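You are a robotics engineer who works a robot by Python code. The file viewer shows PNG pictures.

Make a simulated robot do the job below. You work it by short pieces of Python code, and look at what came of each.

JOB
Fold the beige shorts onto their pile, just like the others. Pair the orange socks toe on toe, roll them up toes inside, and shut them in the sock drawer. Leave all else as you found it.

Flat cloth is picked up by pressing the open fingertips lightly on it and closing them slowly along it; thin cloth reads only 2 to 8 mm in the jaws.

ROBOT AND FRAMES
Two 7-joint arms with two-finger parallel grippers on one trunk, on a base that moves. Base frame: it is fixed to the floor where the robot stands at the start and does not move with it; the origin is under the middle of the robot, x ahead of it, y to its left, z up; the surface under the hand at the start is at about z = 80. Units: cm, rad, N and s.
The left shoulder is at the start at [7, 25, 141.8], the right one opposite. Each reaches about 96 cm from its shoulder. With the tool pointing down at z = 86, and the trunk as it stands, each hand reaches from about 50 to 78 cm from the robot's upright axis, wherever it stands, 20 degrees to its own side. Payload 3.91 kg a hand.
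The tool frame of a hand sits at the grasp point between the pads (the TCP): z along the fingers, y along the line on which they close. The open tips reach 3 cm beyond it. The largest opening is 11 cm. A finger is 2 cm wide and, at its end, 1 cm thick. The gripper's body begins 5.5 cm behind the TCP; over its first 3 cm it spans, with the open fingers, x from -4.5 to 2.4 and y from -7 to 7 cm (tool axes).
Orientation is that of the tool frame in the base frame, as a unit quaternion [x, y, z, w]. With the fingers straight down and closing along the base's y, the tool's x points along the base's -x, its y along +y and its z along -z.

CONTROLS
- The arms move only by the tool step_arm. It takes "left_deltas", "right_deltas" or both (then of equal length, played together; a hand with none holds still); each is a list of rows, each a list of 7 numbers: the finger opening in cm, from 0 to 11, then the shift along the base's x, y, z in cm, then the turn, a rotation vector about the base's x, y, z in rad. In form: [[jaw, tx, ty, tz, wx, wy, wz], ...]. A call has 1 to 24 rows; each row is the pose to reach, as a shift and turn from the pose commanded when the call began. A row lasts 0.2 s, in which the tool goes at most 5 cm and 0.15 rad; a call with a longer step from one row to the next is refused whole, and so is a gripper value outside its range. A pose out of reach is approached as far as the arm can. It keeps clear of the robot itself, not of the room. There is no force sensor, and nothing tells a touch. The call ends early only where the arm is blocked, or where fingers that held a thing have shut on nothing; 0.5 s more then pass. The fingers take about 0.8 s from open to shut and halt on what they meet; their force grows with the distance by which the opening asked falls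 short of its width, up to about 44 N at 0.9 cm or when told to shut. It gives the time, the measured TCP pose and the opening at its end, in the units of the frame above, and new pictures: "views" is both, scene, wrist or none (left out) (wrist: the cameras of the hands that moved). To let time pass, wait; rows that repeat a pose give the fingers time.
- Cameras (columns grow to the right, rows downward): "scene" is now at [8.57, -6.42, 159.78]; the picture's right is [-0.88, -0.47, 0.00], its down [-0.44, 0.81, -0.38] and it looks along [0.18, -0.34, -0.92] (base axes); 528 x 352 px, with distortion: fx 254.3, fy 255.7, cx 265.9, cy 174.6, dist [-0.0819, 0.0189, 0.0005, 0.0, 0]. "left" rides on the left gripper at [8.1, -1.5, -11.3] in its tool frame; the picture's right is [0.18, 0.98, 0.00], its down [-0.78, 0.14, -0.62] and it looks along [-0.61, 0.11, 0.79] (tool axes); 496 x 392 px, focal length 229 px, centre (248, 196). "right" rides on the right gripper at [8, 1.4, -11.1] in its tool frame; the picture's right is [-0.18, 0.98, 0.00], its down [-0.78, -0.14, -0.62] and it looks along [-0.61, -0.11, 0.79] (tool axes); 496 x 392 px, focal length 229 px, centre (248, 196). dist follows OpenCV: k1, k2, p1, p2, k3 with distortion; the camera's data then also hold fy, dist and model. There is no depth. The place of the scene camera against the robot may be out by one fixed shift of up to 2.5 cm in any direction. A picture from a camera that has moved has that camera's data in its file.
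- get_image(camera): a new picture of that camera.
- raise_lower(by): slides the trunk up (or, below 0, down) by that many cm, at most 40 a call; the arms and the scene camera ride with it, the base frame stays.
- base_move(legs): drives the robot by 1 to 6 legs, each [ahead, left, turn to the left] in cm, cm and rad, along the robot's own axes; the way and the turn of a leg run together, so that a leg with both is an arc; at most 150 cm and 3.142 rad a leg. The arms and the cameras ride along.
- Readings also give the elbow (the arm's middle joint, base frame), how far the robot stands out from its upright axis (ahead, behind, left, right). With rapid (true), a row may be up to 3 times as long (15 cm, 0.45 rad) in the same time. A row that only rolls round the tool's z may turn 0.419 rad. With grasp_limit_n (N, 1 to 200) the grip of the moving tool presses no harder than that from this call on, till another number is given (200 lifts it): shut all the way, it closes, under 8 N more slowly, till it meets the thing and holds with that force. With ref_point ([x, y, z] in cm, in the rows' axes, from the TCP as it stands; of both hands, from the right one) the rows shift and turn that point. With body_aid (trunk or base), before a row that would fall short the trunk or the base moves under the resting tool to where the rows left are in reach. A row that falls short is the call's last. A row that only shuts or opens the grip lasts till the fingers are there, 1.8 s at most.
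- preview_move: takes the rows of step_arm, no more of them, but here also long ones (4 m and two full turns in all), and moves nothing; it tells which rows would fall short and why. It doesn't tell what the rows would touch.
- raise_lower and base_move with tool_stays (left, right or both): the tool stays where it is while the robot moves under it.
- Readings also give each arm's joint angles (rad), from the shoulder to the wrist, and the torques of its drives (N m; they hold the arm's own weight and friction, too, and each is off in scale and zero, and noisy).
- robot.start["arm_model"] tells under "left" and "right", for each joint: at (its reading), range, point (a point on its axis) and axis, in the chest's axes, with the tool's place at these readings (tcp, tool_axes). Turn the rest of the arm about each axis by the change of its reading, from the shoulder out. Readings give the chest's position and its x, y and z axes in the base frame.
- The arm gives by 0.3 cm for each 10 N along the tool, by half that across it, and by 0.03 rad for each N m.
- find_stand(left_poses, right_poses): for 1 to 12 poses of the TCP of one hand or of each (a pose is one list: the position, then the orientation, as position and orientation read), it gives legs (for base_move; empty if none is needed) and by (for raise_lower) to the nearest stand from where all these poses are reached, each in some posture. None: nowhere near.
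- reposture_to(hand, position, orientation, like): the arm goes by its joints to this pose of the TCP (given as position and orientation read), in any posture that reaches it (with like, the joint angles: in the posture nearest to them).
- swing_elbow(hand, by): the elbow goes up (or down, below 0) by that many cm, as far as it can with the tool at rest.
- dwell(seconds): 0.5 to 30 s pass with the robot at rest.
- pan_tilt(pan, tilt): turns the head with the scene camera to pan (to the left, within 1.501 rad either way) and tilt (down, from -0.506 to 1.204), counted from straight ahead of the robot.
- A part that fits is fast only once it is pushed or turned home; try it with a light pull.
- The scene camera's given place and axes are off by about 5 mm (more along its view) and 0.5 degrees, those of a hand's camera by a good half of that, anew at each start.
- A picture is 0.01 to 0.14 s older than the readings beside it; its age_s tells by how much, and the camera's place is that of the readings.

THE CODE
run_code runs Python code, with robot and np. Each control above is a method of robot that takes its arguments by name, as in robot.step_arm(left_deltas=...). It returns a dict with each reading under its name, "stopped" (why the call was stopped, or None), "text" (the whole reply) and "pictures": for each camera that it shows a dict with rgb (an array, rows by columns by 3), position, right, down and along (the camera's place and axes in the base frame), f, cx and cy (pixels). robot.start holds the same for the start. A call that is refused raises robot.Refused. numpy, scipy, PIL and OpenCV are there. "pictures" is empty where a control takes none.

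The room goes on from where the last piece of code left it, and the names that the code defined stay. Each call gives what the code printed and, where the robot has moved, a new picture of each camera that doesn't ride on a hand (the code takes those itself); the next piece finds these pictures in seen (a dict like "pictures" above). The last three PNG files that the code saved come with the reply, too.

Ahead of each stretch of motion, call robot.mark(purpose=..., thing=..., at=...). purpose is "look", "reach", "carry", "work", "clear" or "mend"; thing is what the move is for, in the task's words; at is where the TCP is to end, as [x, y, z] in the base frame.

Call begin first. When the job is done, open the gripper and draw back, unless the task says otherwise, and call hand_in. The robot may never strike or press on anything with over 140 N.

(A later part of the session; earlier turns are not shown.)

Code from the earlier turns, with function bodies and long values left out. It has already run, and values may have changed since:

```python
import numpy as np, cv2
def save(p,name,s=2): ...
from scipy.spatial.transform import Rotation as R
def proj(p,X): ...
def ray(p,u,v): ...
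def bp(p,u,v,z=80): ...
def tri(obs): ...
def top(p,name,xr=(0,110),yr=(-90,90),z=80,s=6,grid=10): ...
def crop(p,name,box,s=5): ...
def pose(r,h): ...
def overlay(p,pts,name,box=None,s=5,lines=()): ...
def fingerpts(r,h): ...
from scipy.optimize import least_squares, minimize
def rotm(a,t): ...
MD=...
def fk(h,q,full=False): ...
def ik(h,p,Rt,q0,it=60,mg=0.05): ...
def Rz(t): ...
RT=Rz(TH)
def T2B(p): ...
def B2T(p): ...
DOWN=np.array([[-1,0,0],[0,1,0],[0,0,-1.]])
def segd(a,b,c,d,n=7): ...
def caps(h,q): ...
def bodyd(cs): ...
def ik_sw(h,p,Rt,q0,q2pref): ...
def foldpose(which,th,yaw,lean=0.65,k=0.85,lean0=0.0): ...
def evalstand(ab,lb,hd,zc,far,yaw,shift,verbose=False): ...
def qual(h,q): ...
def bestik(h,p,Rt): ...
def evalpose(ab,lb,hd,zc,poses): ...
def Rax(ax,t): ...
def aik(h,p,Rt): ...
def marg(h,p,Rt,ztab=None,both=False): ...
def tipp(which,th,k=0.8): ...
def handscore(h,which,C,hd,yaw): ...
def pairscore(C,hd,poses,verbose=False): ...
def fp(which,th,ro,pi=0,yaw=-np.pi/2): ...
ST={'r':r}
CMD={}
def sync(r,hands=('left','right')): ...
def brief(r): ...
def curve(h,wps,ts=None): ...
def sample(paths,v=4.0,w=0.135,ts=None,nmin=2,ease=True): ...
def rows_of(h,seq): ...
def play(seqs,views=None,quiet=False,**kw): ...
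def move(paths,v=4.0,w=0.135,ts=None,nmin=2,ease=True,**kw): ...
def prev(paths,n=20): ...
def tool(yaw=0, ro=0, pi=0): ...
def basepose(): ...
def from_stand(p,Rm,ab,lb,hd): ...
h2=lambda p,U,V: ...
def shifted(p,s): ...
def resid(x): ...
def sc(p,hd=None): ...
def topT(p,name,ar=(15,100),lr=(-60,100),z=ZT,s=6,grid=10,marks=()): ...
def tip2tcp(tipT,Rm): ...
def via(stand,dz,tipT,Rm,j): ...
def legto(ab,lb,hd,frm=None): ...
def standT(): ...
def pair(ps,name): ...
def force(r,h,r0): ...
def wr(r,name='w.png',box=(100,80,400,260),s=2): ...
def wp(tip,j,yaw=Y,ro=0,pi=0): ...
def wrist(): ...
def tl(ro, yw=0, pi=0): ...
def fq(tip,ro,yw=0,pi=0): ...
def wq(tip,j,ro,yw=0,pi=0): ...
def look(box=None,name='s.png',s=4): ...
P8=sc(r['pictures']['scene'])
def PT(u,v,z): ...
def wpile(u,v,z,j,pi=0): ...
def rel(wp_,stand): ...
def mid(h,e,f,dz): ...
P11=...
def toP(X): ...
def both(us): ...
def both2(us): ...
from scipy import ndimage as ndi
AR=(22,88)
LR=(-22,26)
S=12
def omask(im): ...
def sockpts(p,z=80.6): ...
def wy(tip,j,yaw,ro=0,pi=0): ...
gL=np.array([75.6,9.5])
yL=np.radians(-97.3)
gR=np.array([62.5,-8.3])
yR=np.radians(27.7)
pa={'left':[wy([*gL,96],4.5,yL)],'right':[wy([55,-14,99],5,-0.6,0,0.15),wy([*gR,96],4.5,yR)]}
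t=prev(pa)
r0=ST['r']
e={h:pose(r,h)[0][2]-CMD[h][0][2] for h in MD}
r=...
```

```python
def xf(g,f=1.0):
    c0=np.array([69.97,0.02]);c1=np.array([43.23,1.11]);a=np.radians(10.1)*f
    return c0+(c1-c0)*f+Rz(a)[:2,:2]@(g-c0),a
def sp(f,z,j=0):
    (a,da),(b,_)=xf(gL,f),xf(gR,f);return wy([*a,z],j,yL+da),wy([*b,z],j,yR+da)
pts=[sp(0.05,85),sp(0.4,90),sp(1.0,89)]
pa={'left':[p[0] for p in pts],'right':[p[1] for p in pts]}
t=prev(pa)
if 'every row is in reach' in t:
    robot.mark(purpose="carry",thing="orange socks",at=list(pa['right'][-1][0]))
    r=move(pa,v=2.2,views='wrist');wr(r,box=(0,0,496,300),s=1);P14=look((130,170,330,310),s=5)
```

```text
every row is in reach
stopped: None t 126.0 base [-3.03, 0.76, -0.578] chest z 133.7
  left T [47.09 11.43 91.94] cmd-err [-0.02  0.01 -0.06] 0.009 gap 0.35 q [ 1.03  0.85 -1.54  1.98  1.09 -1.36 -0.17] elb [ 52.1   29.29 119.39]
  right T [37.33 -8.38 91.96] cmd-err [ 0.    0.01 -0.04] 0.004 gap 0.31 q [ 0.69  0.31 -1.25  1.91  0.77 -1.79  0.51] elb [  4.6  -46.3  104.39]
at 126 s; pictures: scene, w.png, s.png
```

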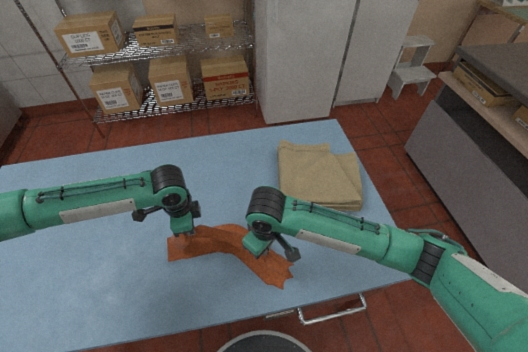

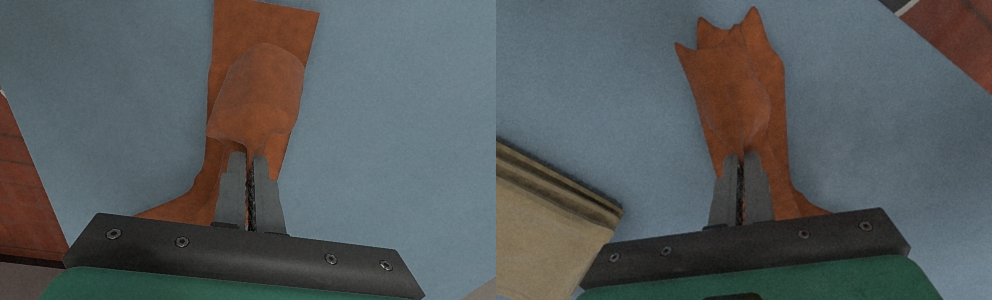

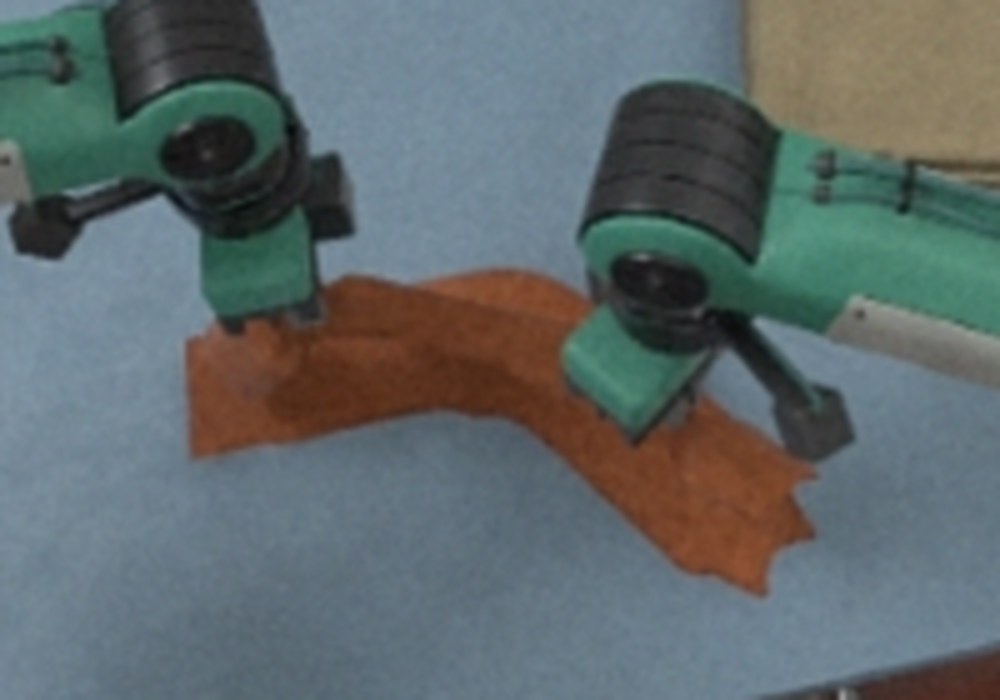

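```python
tL,da=xf(gL);tR,_=xf(gR);yL2=yL+da;yR2=yR+da
def sq(o,zl,zr,pr,j=0):return wy([*(tL+o),zl],j,yL2),wy([*(tR+o),zr],j,yR2,0,-pr)
pts=[sq(np.array([3.5,5.5]),91.5,92,0.25),sq(np.array([3.5,5.5]),86.5,89,0.35),sq(np.array([1,1.5]),82.8,85.5,0.35),sq(np.array([0,0]),81.5,83,0.3)]
pa={'left':[p[0] for p in pts],'right':[p[1] for p in pts]}
print(B2T(pa['right'][-1][1][:,2]))
t=prev(pa)
if 'every row is in reach' in t:
    robot.mark(purpose="carry",thing="orange socks",at=list(pa['right'][-1][0]))
    r=move(pa,v=1.4,views='wrist');wr(r,box=(60,0,440,260),s=2);P14=look((130,170,330,310),s=5)
```

```text
[-0.23 -0.18 -0.96]
every row is in reach
stopped: None t 131.6 base [-3.03, 0.76, -0.578] chest z 133.79
  left T [47.04 11.45 84.49] cmd-err [-0.06  0.05 -0.01] 0.003 gap 0.35 q [ 0.93  0.79 -1.58  1.84  0.99 -1.26 -0.18] elb [ 51.    28.   116.19]
  right T [38.03 -7.81 85.86] cmd-err [ 0.01  0.03 -0.01] 0.008 gap 0.31 q [ 0.98  0.2  -1.65  1.59  1.15 -1.65  0.6 ] elb [ 13.31 -46.7  111.52]
at 132 s; pictures: scene, w.png, s.png
```

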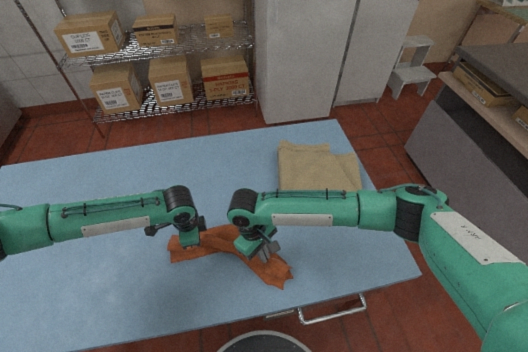

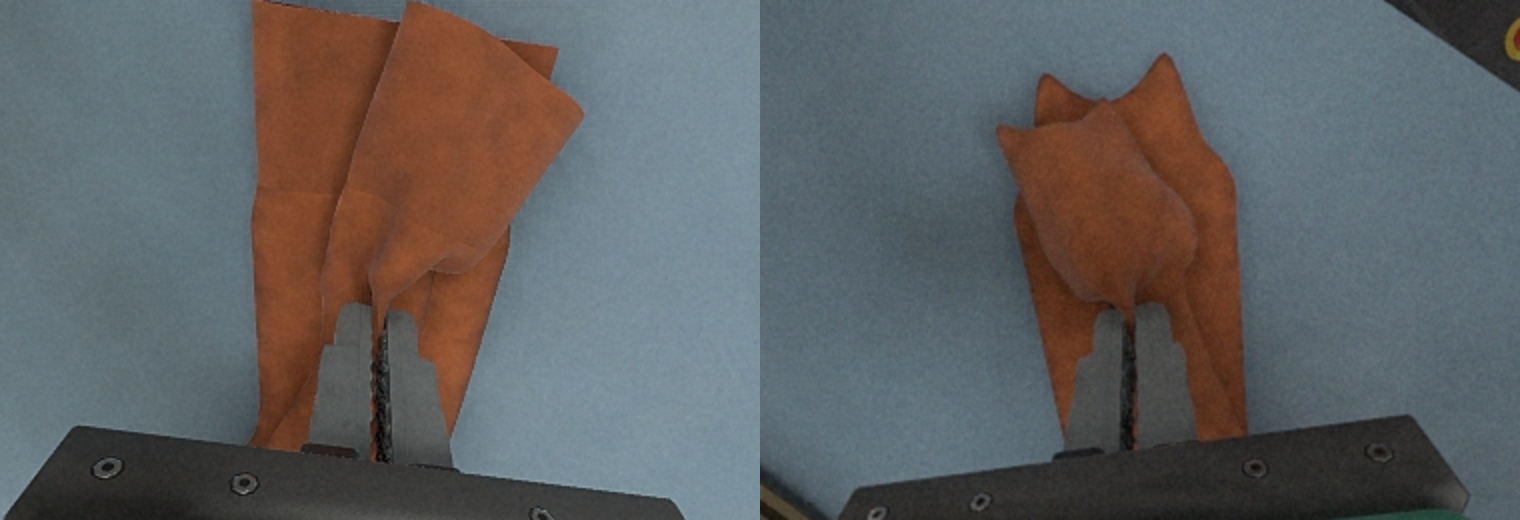

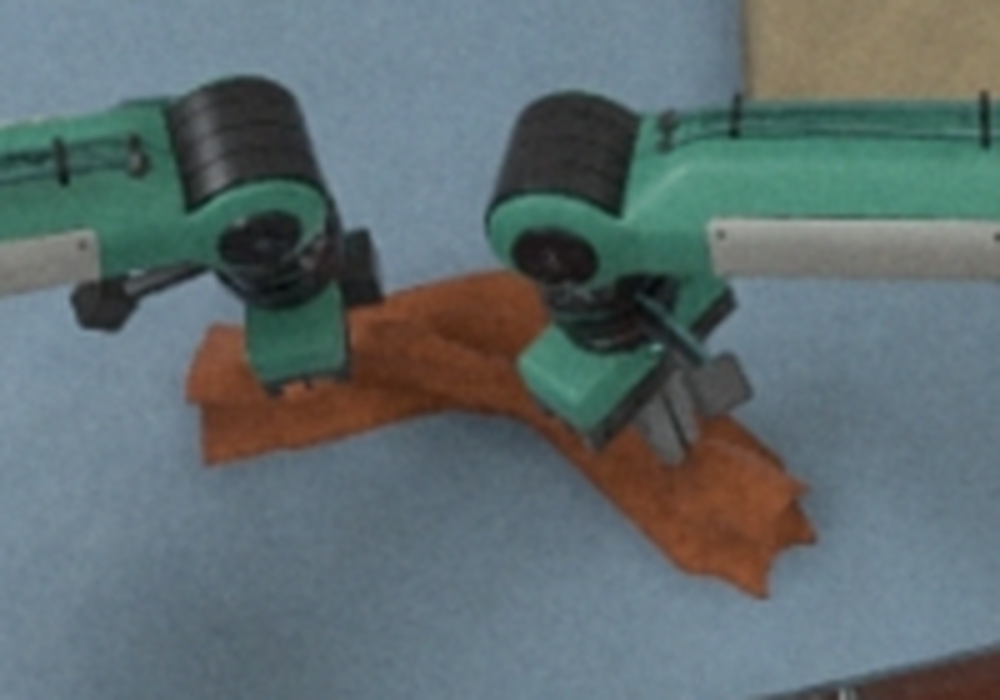

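```python
eL=tL+[-0.8,-0.2];eR=tR+[-0.7,0.5]
robot.mark(purpose="carry",thing="orange socks",at=list(wy([*eR,80.8],0,yR2)[0]))
r=move({'left':[wy([*eL,80.9],0,yL2+0.1)],'right':[wy([*eR,80.8],0,yR2+0.1,0,-0.1)]},v=0.8,quiet=True)
r=play({h:[(CMD[h][0],CMD[h][1],j) for j in(1.4,2.2,3,3.8,4.6,5.2)] for h in MD},quiet=True)
robot.mark(purpose="clear",thing="orange socks",at=list(wy([*eR,89],0,yR2)[0]))
pa={'left':[wy([*eL,85],5.4,yL2+0.1),wy([eL[0]-4,eL[1]+12,95],4,yL2+0.1)],'right':[wy([*eR,84.5],5.4,yR2+0.1,0,-0.05),wy([*eR,90],6,yR2+0.1)]}
r=move(pa,v=3,views='wrist');wr(r,box=(0,0,496,300),s=1);P14=look((130,170,330,310),s=5)
L9=r['pictures']['left'];R9=r['pictures']['right']
pair([(p,dict(ar=(22,58),lr=(-20,25),z=81,s=10,grid=5)) for p in(P14,L9,R9)],'t0.png')
```

```text
stopped: None t 148.1 base [-3.03, 0.76, -0.578] chest z 133.69
  left T [42.23 23.3  97.97] cmd-err [-0.05  0.1  -0.03] 0.004 gap 4.06 q [ 1.02  1.23 -1.48  2.24  1.15 -1.35 -0.18] elb [ 47.5   42.1  125.91]
  right T [36.73 -7.91 92.93] cmd-err [ 0.08 -0.05 -0.07] 0.005 gap 5.81 q [ 1.03  0.35 -1.61  1.94  1.01 -1.55  0.65] elb [ 10.3  -51.59 113.99]
at 148 s; pictures: scene, s.png, tmp.png, t0.png
```

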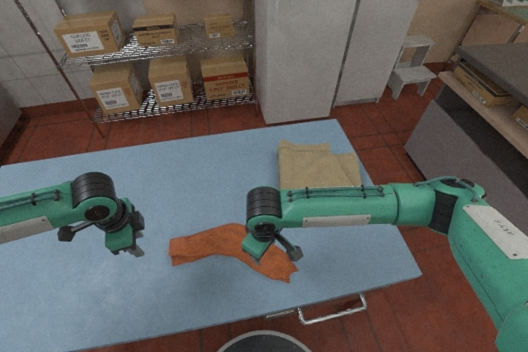

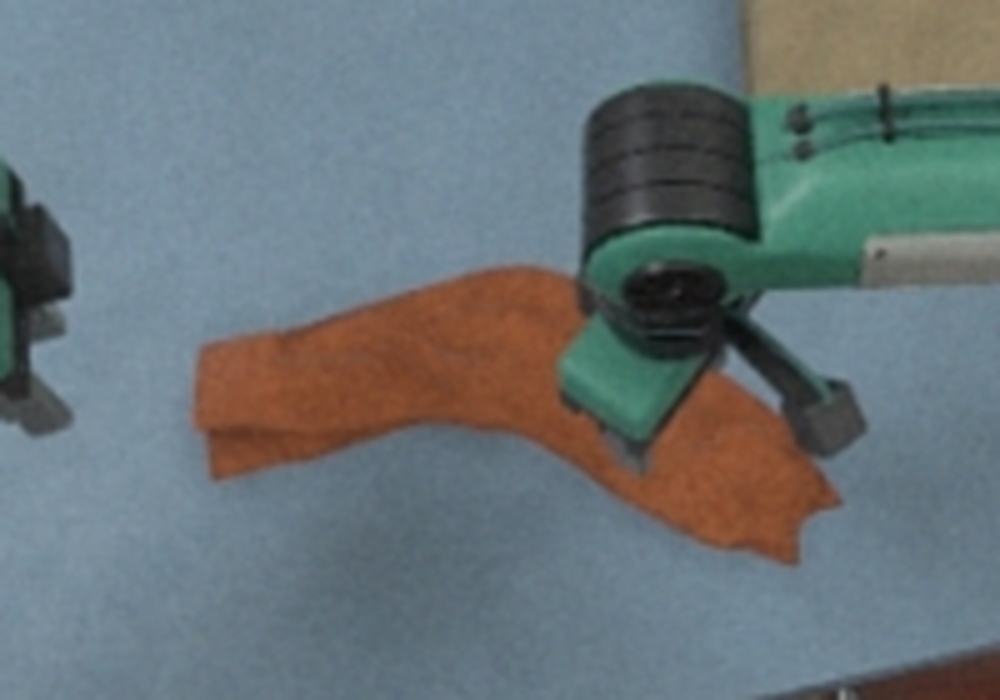

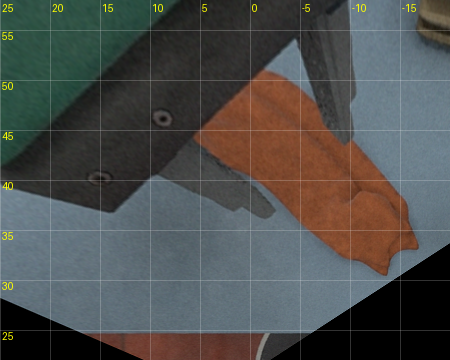

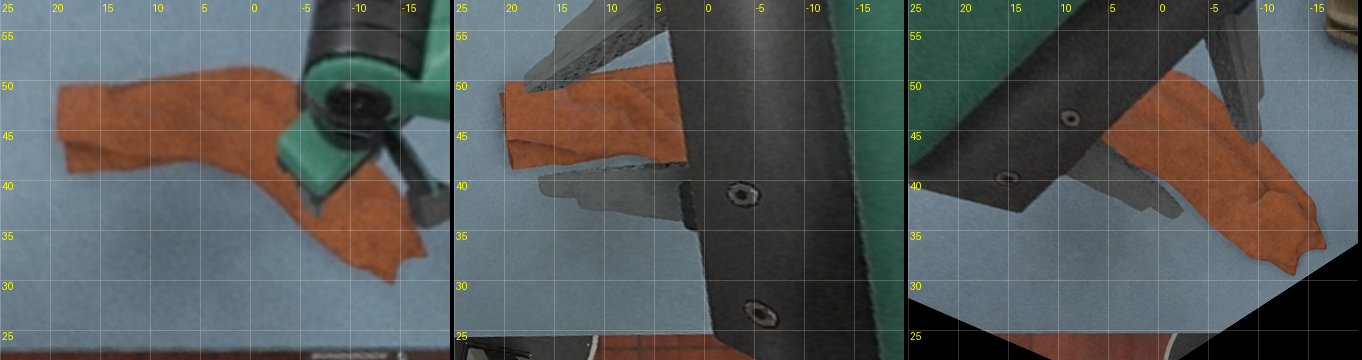

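```python
crop(R9,'c0.png',(130,0,370,230),4);crop(L9,'c1.png',(180,130,340,240),6)
topT(R9,'t0.png',ar=(26,54),lr=(-20,8),z=81,s=30,grid=2)
```

```text
at 148 s; pictures: c0.png, c1.png, t0.png
```

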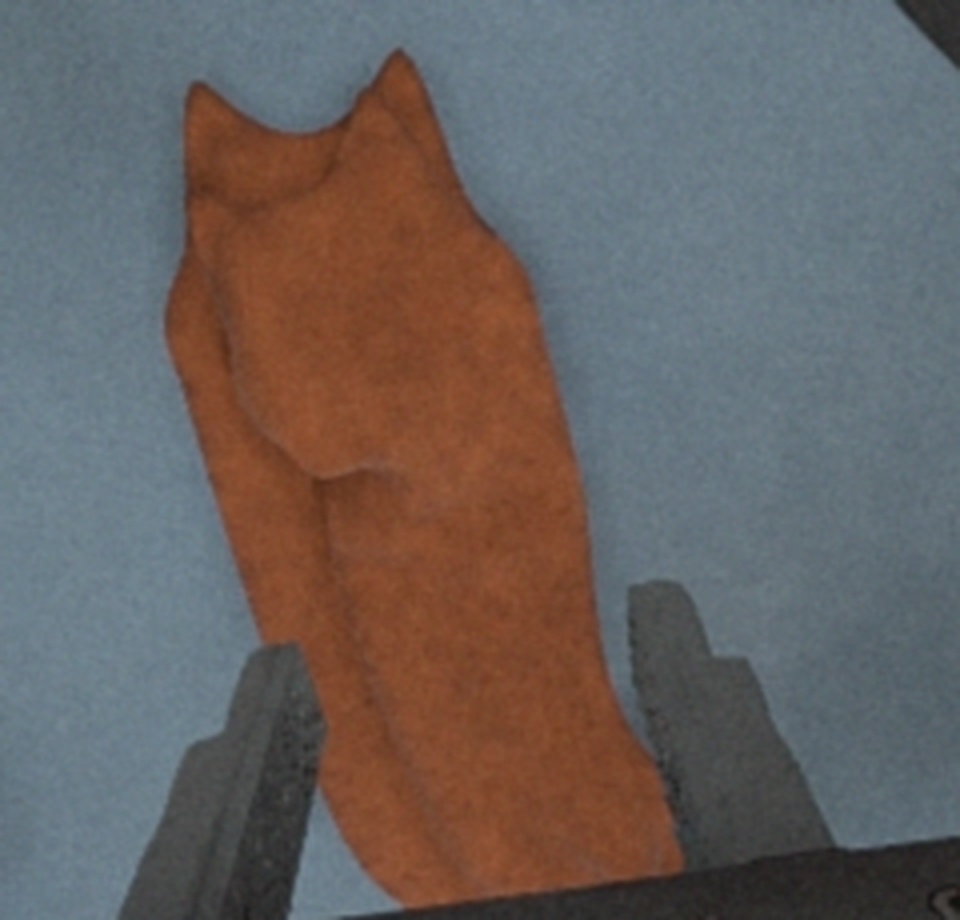

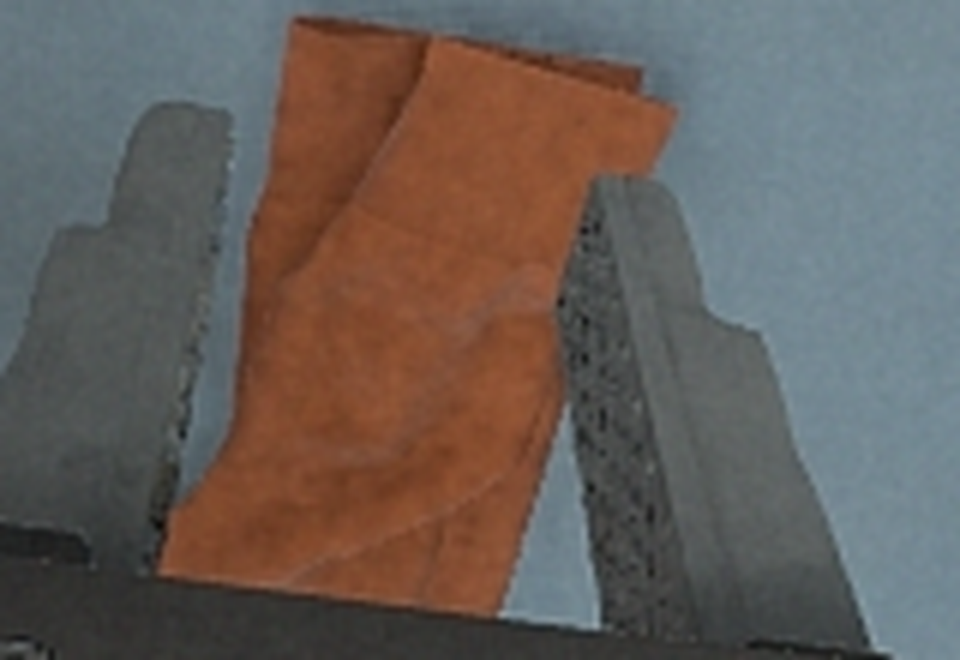

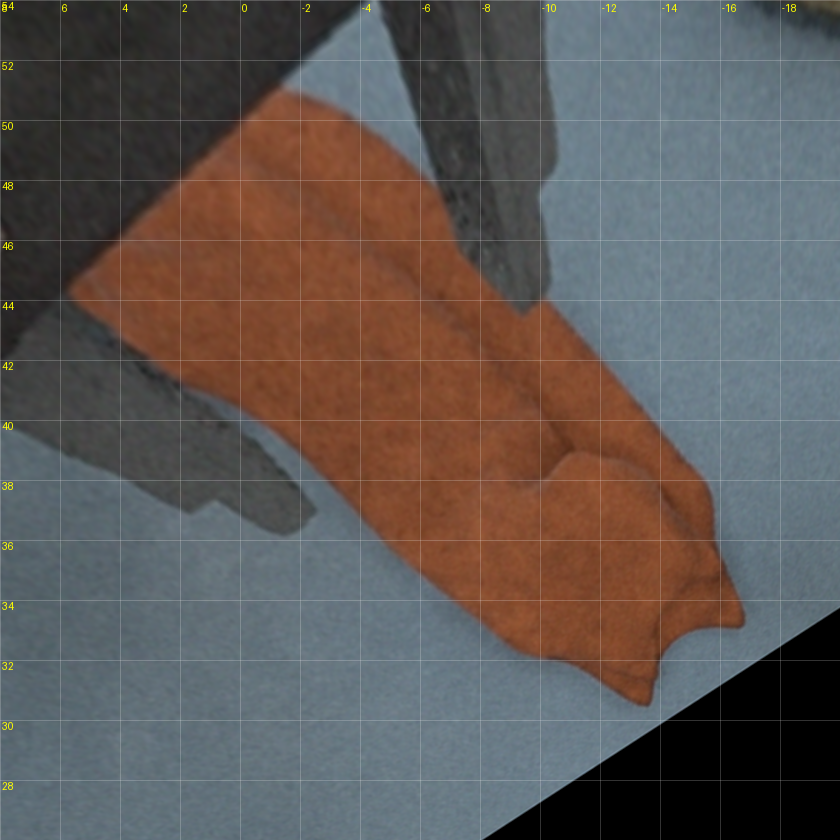

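```python
def chest(r=None):
    r=r or ST['r'];return np.array(r['chest position']),np.array(r['chest axes']).T
def fkB(h,q,dz=0):
    C,A=chest();x,Rx=fk(h,q);return C+A@x+[0,0,dz],A@Rx
for h in MD:
    x,Rx=fkB(h,np.array(ST['r'][h+'_joint angles']));print(h,x-pose(ST['r'],h)[0])
wT=np.array([0.705,-0.709,0]);tT=np.array([-0.709,-0.705,0])
def winder(abd,back=None):
    def f(x):
        q=np.r_[x,2.78,0,2.92];p,Rm=fkB('left',q,15)
        return np.r_[B2T(Rm[:,2])-wT,x[1]-abd,(x[0]-back)]
    s=least_squares(f,[0,abd,-0.5,1.7]);q=np.r_[s.x,2.78,0,2.92];p,Rm=fkB('left',q,15)
    return q,B2T(p),RT.T@Rm
for abd in(0.2,0.4,0.6):
    for back in(-0.3,0,0.3):
        q,p,Rm=winder(abd,back);print(q,p,'cam dir: toe-side',round(Rm[:,0]@tT,2),'up',round(Rm[2,0],2))
```

```text
left [-0.04  0.31  0.04]
right [-0.04  0.29  0.13]
[-0.3   0.2  -0.56  1.93  2.78  0.    2.92] [ 39.72  -7.74 108.44] cam dir: toe-side -0.55 up -0.83
[-0.    0.2  -0.58  1.68  2.78  0.    2.92] [ 51.42  -9.84 107.19] cam dir: toe-side -0.68 up -0.73
[ 0.3   0.2  -0.64  1.44  2.78  0.    2.92] [ 62.92 -11.95 109.48] cam dir: toe-side -0.79 up -0.61
[-0.3   0.4  -0.48  2.03  2.78  0.    2.92] [ 42.23   0.06 110.54] cam dir: toe-side -0.7 up -0.72
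[-0.    0.4  -0.55  1.79  2.78  0.    2.92] [ 53.2   -2.01 109.42] cam dir: toe-side -0.79 up -0.61
[ 0.3   0.4  -0.65  1.56  2.78  0.    2.92] [ 64.01  -4.08 111.61] cam dir: toe-side -0.88 up -0.48
[-0.3   0.6  -0.39  2.11  2.78  0.    2.92] [ 45.11   7.22 114.21] cam dir: toe-side -0.83 up -0.56
[ 0.    0.6  -0.51  1.89  2.78  0.    2.92] [ 54.89   5.26 113.24] cam dir: toe-side -0.89 up -0.46
[ 0.3   0.6  -0.65  1.68  2.78  0.    2.92] [ 64.57   3.33 115.23] cam dir: toe-side -0.94 up -0.33
at 148 s; pictures: none, as the robot has not moved
```

```python
qW,pW,RW=winder(0.25,-0.33);print(qW,pW,RW[:,0]@tT,RW[2,0])
qa=np.array(ST['r']['left_joint angles'])
for f in np.linspace(0,1,9):
    p,Rm=fkB('left',qa+(qW-qa)*f,15);print(round(f,2),'tip',B2T(p+3*Rm[:,2]),'cam',B2T(p+Rm@[8,0,-11]))
gP=np.array([37.6,-9.8]);yP=np.radians(134.8)
pa={'right':[wy([*gP,84.5],4.5,yP-0.15),wy([*gP,82.5],4.5,yP),wy([*gP,80.1],4.5,yP)]}
t=prev(pa)
r0=ST['r']
if 'every row is in reach' in t:
    robot.mark(purpose="reach",thing="orange socks",at=list(pa['right'][-1][0]))
    r=move({'right':pa['right'][:2]},v=2,w=0.145,views='wrist');R10=r['pictures']['right'];save(R10,'r.png')
    topT(R10,'t0.png',ar=(26,50),lr=(-22,2),z=81,s=30,grid=2,marks=[B2T(x) for x in fingerpts(r,'right')])
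```

```text
[-0.33  0.25 -0.54  1.98  2.78  0.    2.92] [ 39.18  -5.55 109.13] -0.575136380659728 -0.8180746155303583
0.0 tip [ 42.07  23.56 110.01] cam [ 40.92  31.52 123.99]
0.12 tip [ 36.89  13.51 108.45] cam [ 35.48  24.27 120.37]
0.25 tip [ 32.06   4.2  109.78] cam [ 30.46  16.26 120.36]
0.38 tip [ 29.08  -3.6  113.31] cam [ 28.3    9.03 123.3 ]
0.5 tip [ 28.92  -9.23 117.53] cam [ 30.26   4.11 126.49]
0.62 tip [ 31.56 -12.32 120.5 ] cam [ 35.2    2.2  126.49]
0.75 tip [ 35.88 -12.81 120.49] cam [ 39.71   2.82 121.38]
0.88 tip [ 39.87 -11.04 116.58] cam [ 40.05   4.49 112.22]
1.0 tip [ 41.29  -7.67 109.13] cam [ 34.69   5.5  102.59]
every row is in reach
stopped: None t 151.1 base [-3.03, 0.76, -0.578] chest z 133.73
  left T [42.22 23.31 97.98] cmd-err [-0.05  0.11 -0.02] 0.004 gap 4.06 q [ 1.02  1.23 -1.48  2.24  1.15 -1.35 -0.18] elb [ 47.49  42.1  125.99]
  right T [37.68 -9.8  85.38] cmd-err [ 0.08 -0.03 -0.12] 0.007 gap 4.41 q [ 1.16  0.33 -1.92  1.8   1.06 -1.23 -0.92] elb [ 12.61 -52.11 117.8 ]
at 151 s; pictures: scene, r.png, t0.png
```

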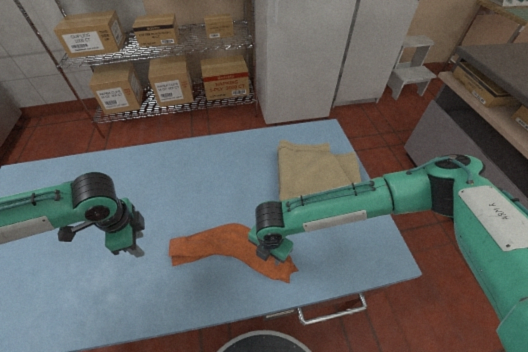

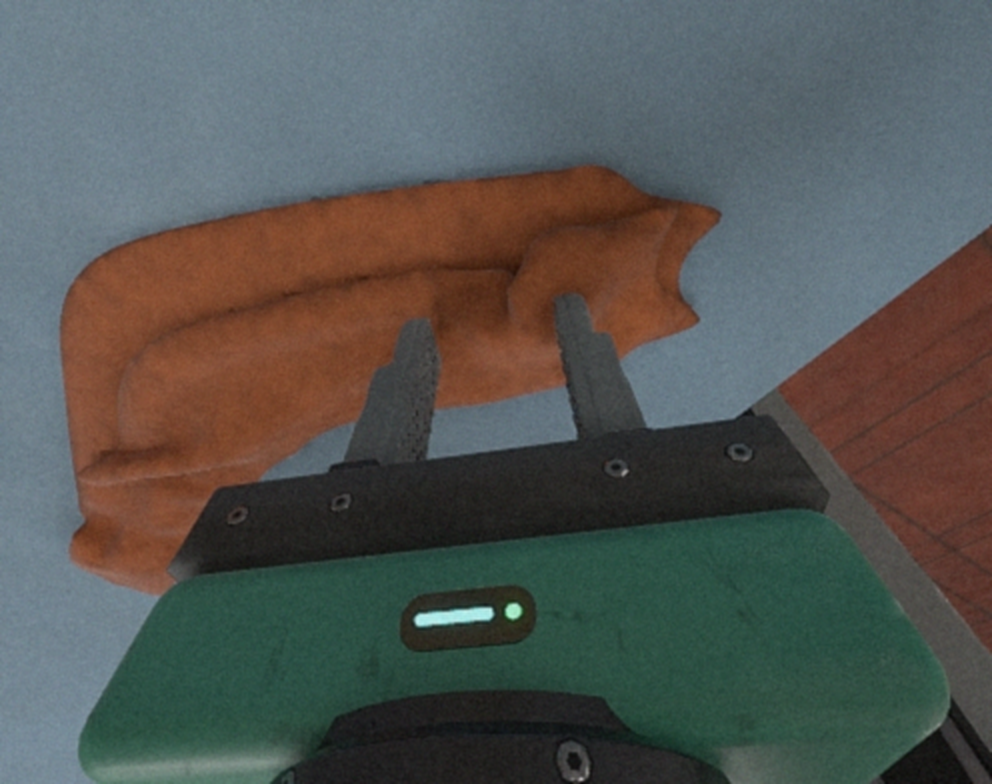

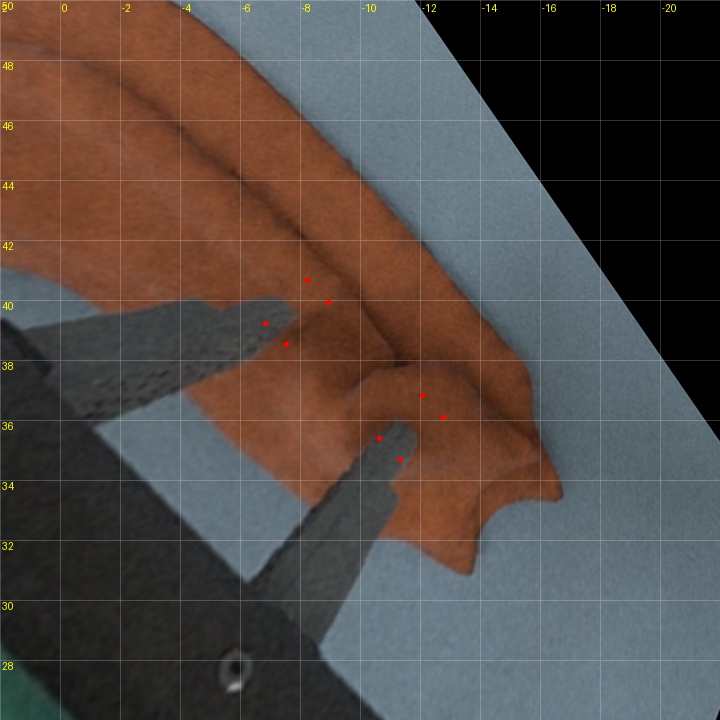

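```python
gP=np.array([37.2,-9.4]);r0=ST['r']
robot.mark(purpose="reach",thing="orange socks",at=list(wy([*gP,80.05],4.5,yP)[0]))
r=move({'right':[wy([*gP,80.05],4.5,yP)]},v=1.0)
e=pose(r,'right')[0][2]-CMD['right'][0][2];print(e,force(r,'right',r0)[0])
if 0.2<e<0.8:
    r=play({'right':[(CMD['right'][0],CMD['right'][1],j) for j in[3.9,3.3,2.7,2.1,1.5,0,0]]},views='wrist');wr(r,box=(0,40,440,300),s=2)
```

```text
stopped: None t 152.4 base [-3.03, 0.76, -0.578] chest z 133.73
  left T [42.19 23.3  97.96] cmd-err [-0.08  0.11 -0.04] 0.004 gap 4.06 q [ 1.02  1.23 -1.48  2.24  1.15 -1.35 -0.18] elb [ 47.51  42.12 125.91]
  right T [37.37 -9.39 83.45] cmd-err [ 0.16 -0.05  0.4 ] 0.004 gap 4.41 q [ 1.13  0.31 -1.93  1.76  1.02 -1.21 -0.92] elb [ 12.6  -51.39 116.58]
0.4000000000000057 [ 1.32 -1.7  12.27]
stopped: None t 158.9 base [-3.03, 0.76, -0.578] chest z 133.85
  left T [42.18 23.33 97.99] cmd-err [-0.08  0.14 -0.01] 0.004 gap 4.06 q [ 1.02  1.23 -1.48  2.24  1.15 -1.35 -0.18] elb [ 47.47  42.09 125.99]
  right T [37.35 -9.3  83.47] cmd-err [0.18 0.04 0.42] 0.004 gap 0.66 q [ 1.13  0.3  -1.94  1.76  1.03 -1.2  -0.92] elb [ 12.8  -51.31 116.91]
at 159 s; pictures: scene, w.png
```

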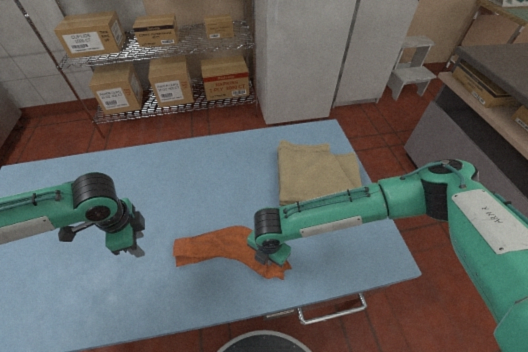

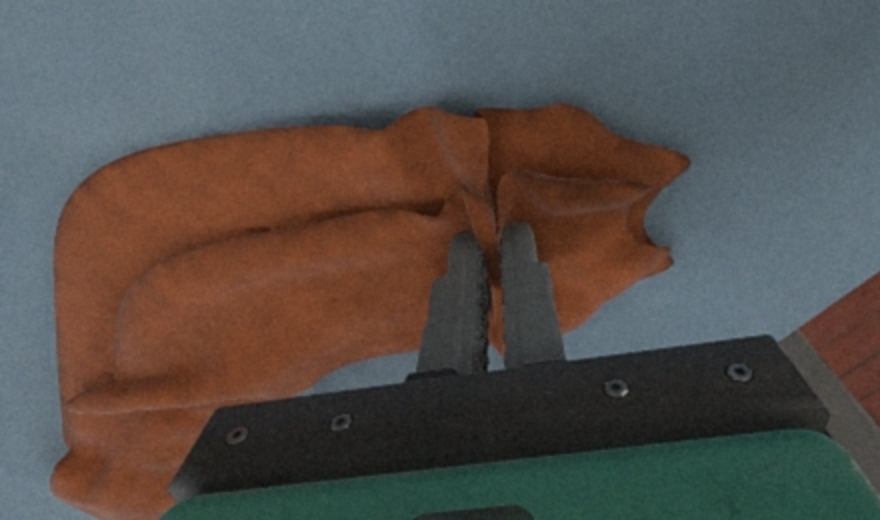

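```python
robot.mark(purpose="carry",thing="orange socks",at=list(wy([48,-17,115],0,yP)[0]))
r=robot.raise_lower(by=15);sync(r);brief(r)
pa={'right':[wy([42,-9,107],0,yP),wy([48,-17,115],0,yP)]}
t=prev(pa)
if 'every row is in reach' in t:
    r=move(pa,v=2.5,views='wrist');wr(r,box=(0,0,496,300),s=2);P15=look((130,120,400,330),s=4)
```

```text
stopped: None t 161.3 base [-3.03, 0.76, -0.578] chest z 148.79
  left T [ 42.27  23.4  112.89] cmd-err [0. 0. 0.] 0.0 gap 4.06 q [ 1.03  1.23 -1.49  2.24  1.15 -1.35 -0.18] elb [ 47.5   42.11 141.11]
  right T [37.32 -9.34 97.89] cmd-err [0. 0. 0.] 0.0 gap 0.62 q [ 1.13  0.3  -1.94  1.75  1.03 -1.2  -0.92] elb [ 12.7  -51.19 131.59]
every row is in reach
stopped: None t 165.4 base [-3.03, 0.76, -0.578] chest z 148.71
  left T [ 42.26  23.37 112.97] cmd-err [-0.02 -0.02  0.08] 0.002 gap 4.06 q [ 1.03  1.24 -1.49  2.24  1.15 -1.35 -0.18] elb [ 47.51  42.19 141.09]
  right T [ 47.91 -17.01 118.1 ] cmd-err [-0.08  0.02  0.1 ] 0.004 gap 0.62 q [ 1.45  0.48 -1.72  1.81  1.41 -1.4  -1.19] elb [ 10.4  -57.39 143.99]
at 166 s; pictures: scene, w.png, s.png
```

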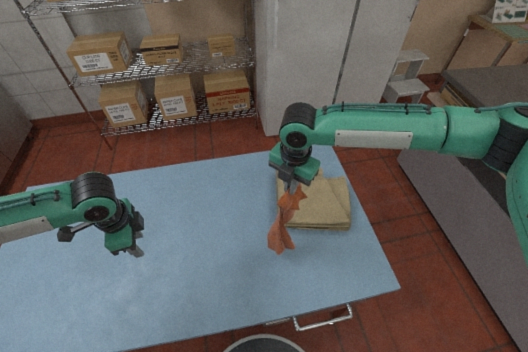

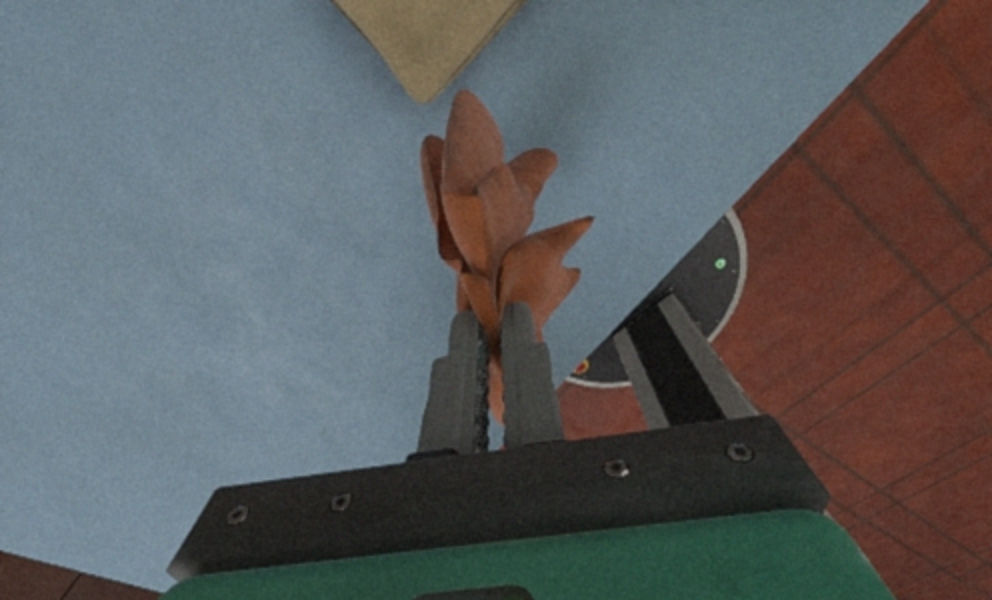

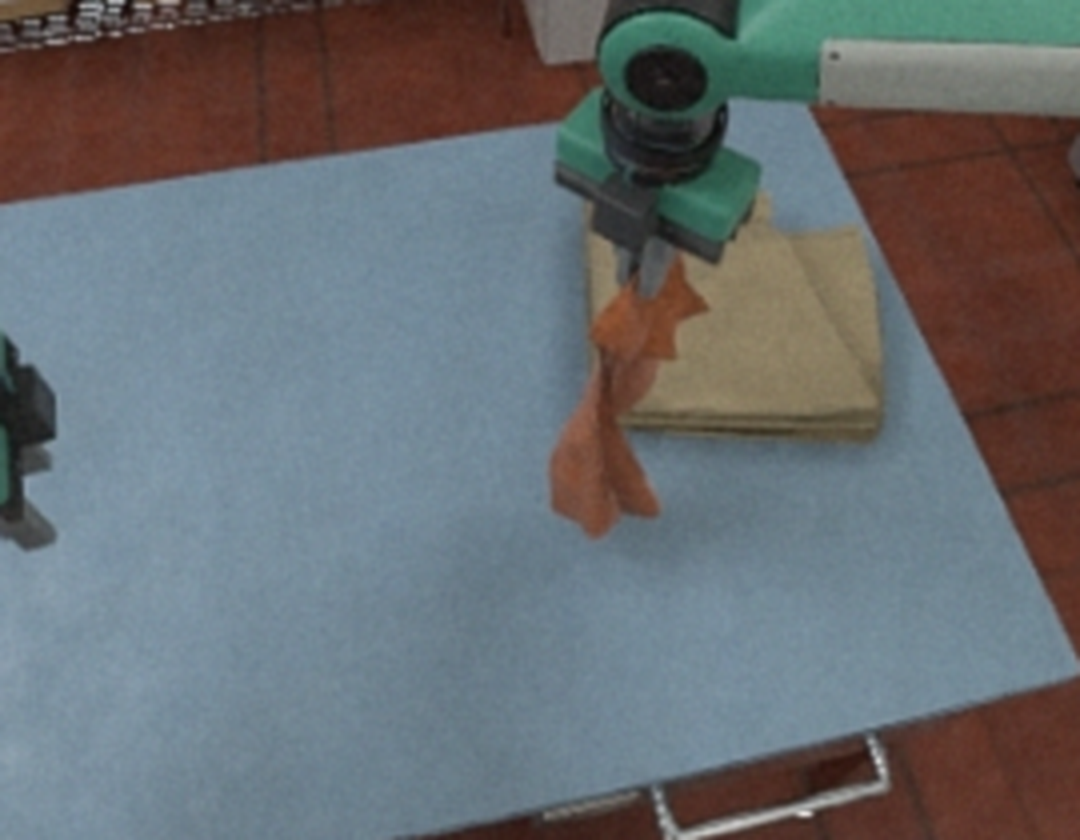

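```python
pB,RB=fkB('left',qW);print(B2T(pB))
robot.mark(purpose="reach",thing="orange socks",at=list(pB))
r=robot.reposture_to(hand='left',position=list(map(float,pB)),orientation=list(map(float,R.from_matrix(RB).as_quat())),like=list(map(float,qW)))
sync(r,['left']);brief(r)
w=wrist();save(w['pictures']['left'],'l.png');P15=look()
# can the arm roll on through both wrist joints?
def rollrows(h,angs,j=0):
    z=CMD[h][1][:,2];return [[j,0,0,0]+list(map(float,R.from_rotvec(z*a).as_rotvec())) for a in angs]
print(robot.preview_move(left_deltas=rollrows('left',np.arange(1,24)*0.49))['text'])
```

```text
[ 39.25  -5.57 109.14]
stopped: None t 170.3 base [-3.03, 0.76, -0.578] chest z 148.76
  left T [ 39.27  -5.65 109.13] cmd-err [0. 0. 0.] 0.0 gap 4.06 q [-0.33  0.26 -0.54  1.98  2.83 -0.01  2.88] elb [ 12.09  31.91 111.4 ]
  right T [ 47.92 -17.13 118.09] cmd-err [-0.12 -0.09  0.09] 0.004 gap 0.62 q [ 1.45  0.48 -1.72  1.8   1.41 -1.4  -1.2 ] elb [ 10.4  -57.39 143.99]
left hand would fall short: row 7, 8, 9, 10, 11, 12, 13, 20, 21, 22, 23 (row 7: joint 5, 7 at its end (1 is at the shoulder); short by 0.2 cm and 2.688 rad; another posture of the arm reaches the last pose; with body_aid the robot looks for a place from which the rows are in reach)
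at 170 s; pictures: scene, l.png, s.png
```

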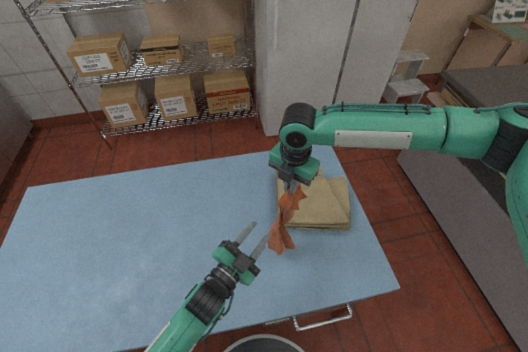

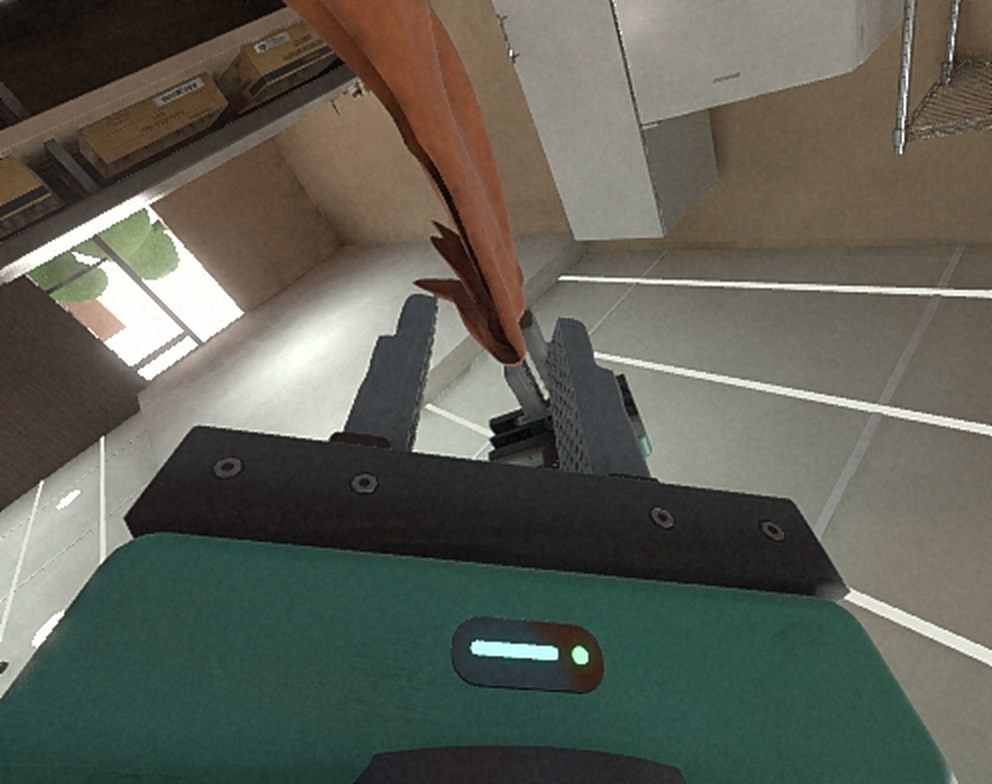

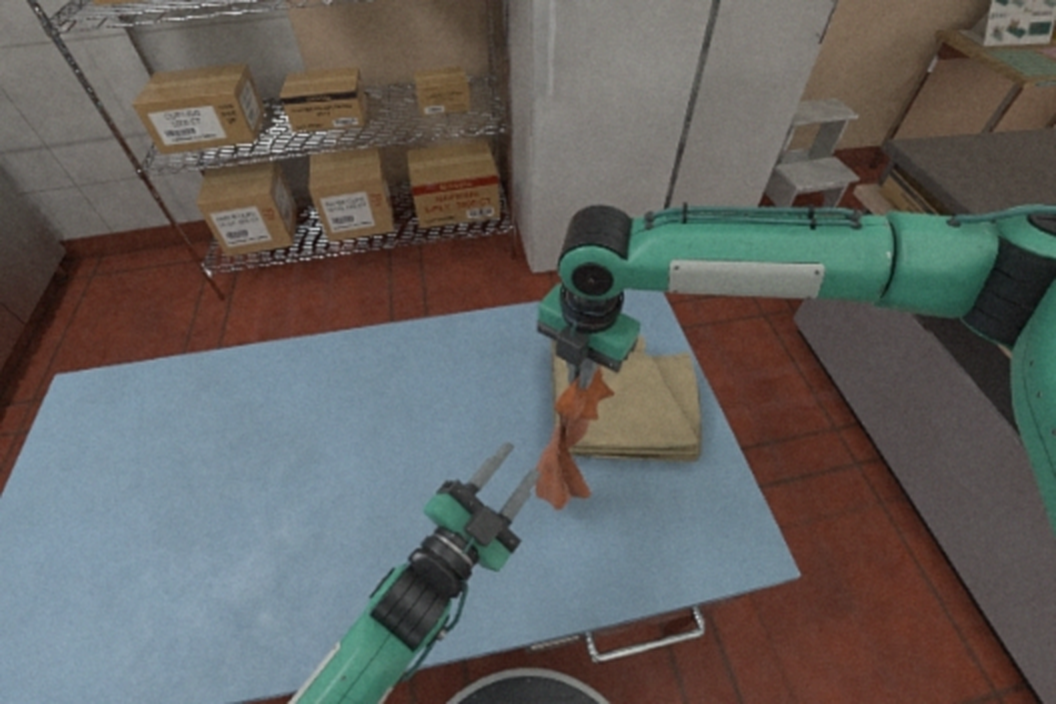

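```python
def rollrows(h,angs,j=0):
    z=CMD[h][1][:,2];return [[j,0,0,0]+list(map(float,z*a)) for a in angs]
print(robot.preview_move(left_deltas=rollrows('left',np.arange(1,24)*0.495))['text'])
pl,Rw,_=CMD['left']
zp=Rw[:,0];xp=Rw[:,2];Rp=np.c_[xp,np.cross(zp,xp),zp]
print(np.linalg.norm(R.from_matrix(Rp@CMD['right'][1].T).as_rotvec()))
tipH=pl-2.0*Rw[:,0]+0.0*Rw[:,2]
pa={'right':[(tipH+8*xp-1.0*zp-3*zp,Rp,0),(tipH-3*zp,Rp,0)],'left':[(pl,Rw,8),(pl,Rw,8)]}
t=prev(pa)
crop(P15,'c0.png',(250,165,330,265),10)
```

```text
Traceback (most recent call last):
  File "code57", line 4, in <module>
    print(robot.preview_move(left_deltas=rollrows('left',np.arange(1,24)*0.495))['text'])
          ~~~~~~~~~~~~~~~~~~^^^^^^^^^^^^^^^^^^^^^^^^^^^^^^^^^^^^^^^^^^^^^^^^^^^^
Refused: -7.299068476489868 is not a number from -6.98132 to 6.98132
at 170 s; pictures: none, as the robot has not moved
```

```python
print(robot.preview_move(left_deltas=rollrows('left',np.arange(1,24)*0.32))['text'])
pl,Rw,_=CMD['left']
zp=Rw[:,0];xp=Rw[:,2];Rp=np.c_[xp,np.cross(zp,xp),zp]
print(np.linalg.norm(R.from_matrix(Rp@CMD['right'][1].T).as_rotvec()))
tipH=pl-2.0*Rw[:,0]+0.0*Rw[:,2]
pa={'right':[(tipH+8*xp-1.0*zp-3*zp,Rp,0),(tipH-3*zp,Rp,0)],'left':[(pl,Rw,8),(pl,Rw,8)]}
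t=prev(pa)
crop(P15,'c0.png',(250,165,330,265),10)
```

```text
every row is in reach
0.6128858828382229
every row is in reach
at 170 s; pictures: scene, c0.png
```

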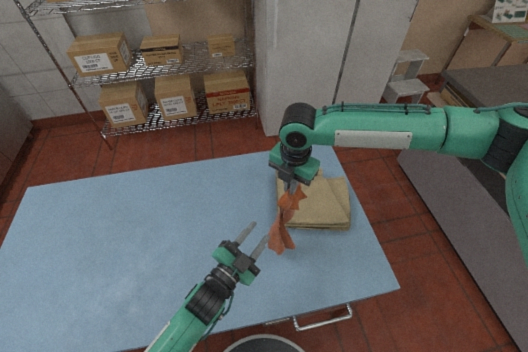

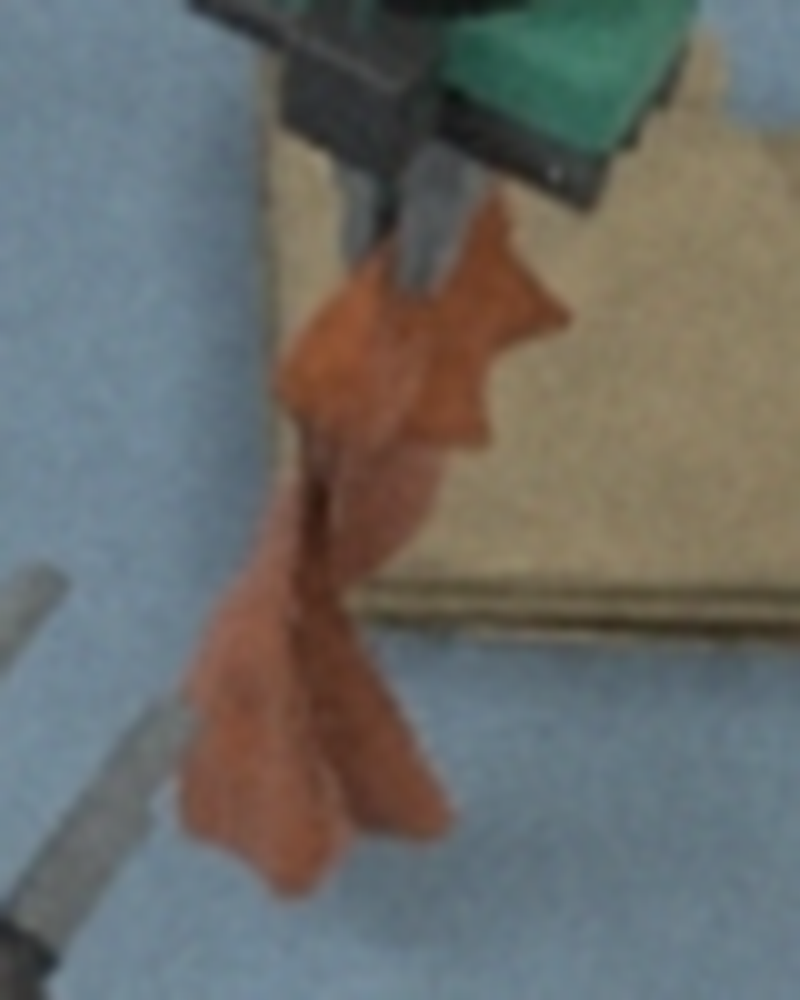

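```python
tipH=pl-2.0*Rw[:,0]+0.3*Rw[:,2]
robot.mark(purpose="carry",thing="orange socks",at=list(tipH-3*zp))
r=move({'right':[(tipH+8*xp-0.3*zp-3*zp,Rp,0)],'left':[(pl,Rw,8)]},v=1.6,w=0.08,views='wrist');wr(r,box=(60,0,440,280),s=2);P15=look((200,150,340,290),s=6)
```

```text
stopped: None t 173.6 base [-3.03, 0.76, -0.578] chest z 148.78
  left T [ 39.28  -5.61 109.15] cmd-err [0.02 0.04 0.02] 0.003 gap 8.11 q [-0.33  0.26 -0.54  1.98  2.83 -0.    2.88] elb [ 12.31  32.01 111.4 ]
  right T [ 42.93 -13.78 113.47] cmd-err [-0.02 -0.07  0.02] 0.004 gap 0.62 q [ 1.16  0.7  -1.69  2.12  0.73 -0.9  -0.92] elb [  0.3  -60.   135.69]
at 175 s; pictures: scene, w.png, s.png
```

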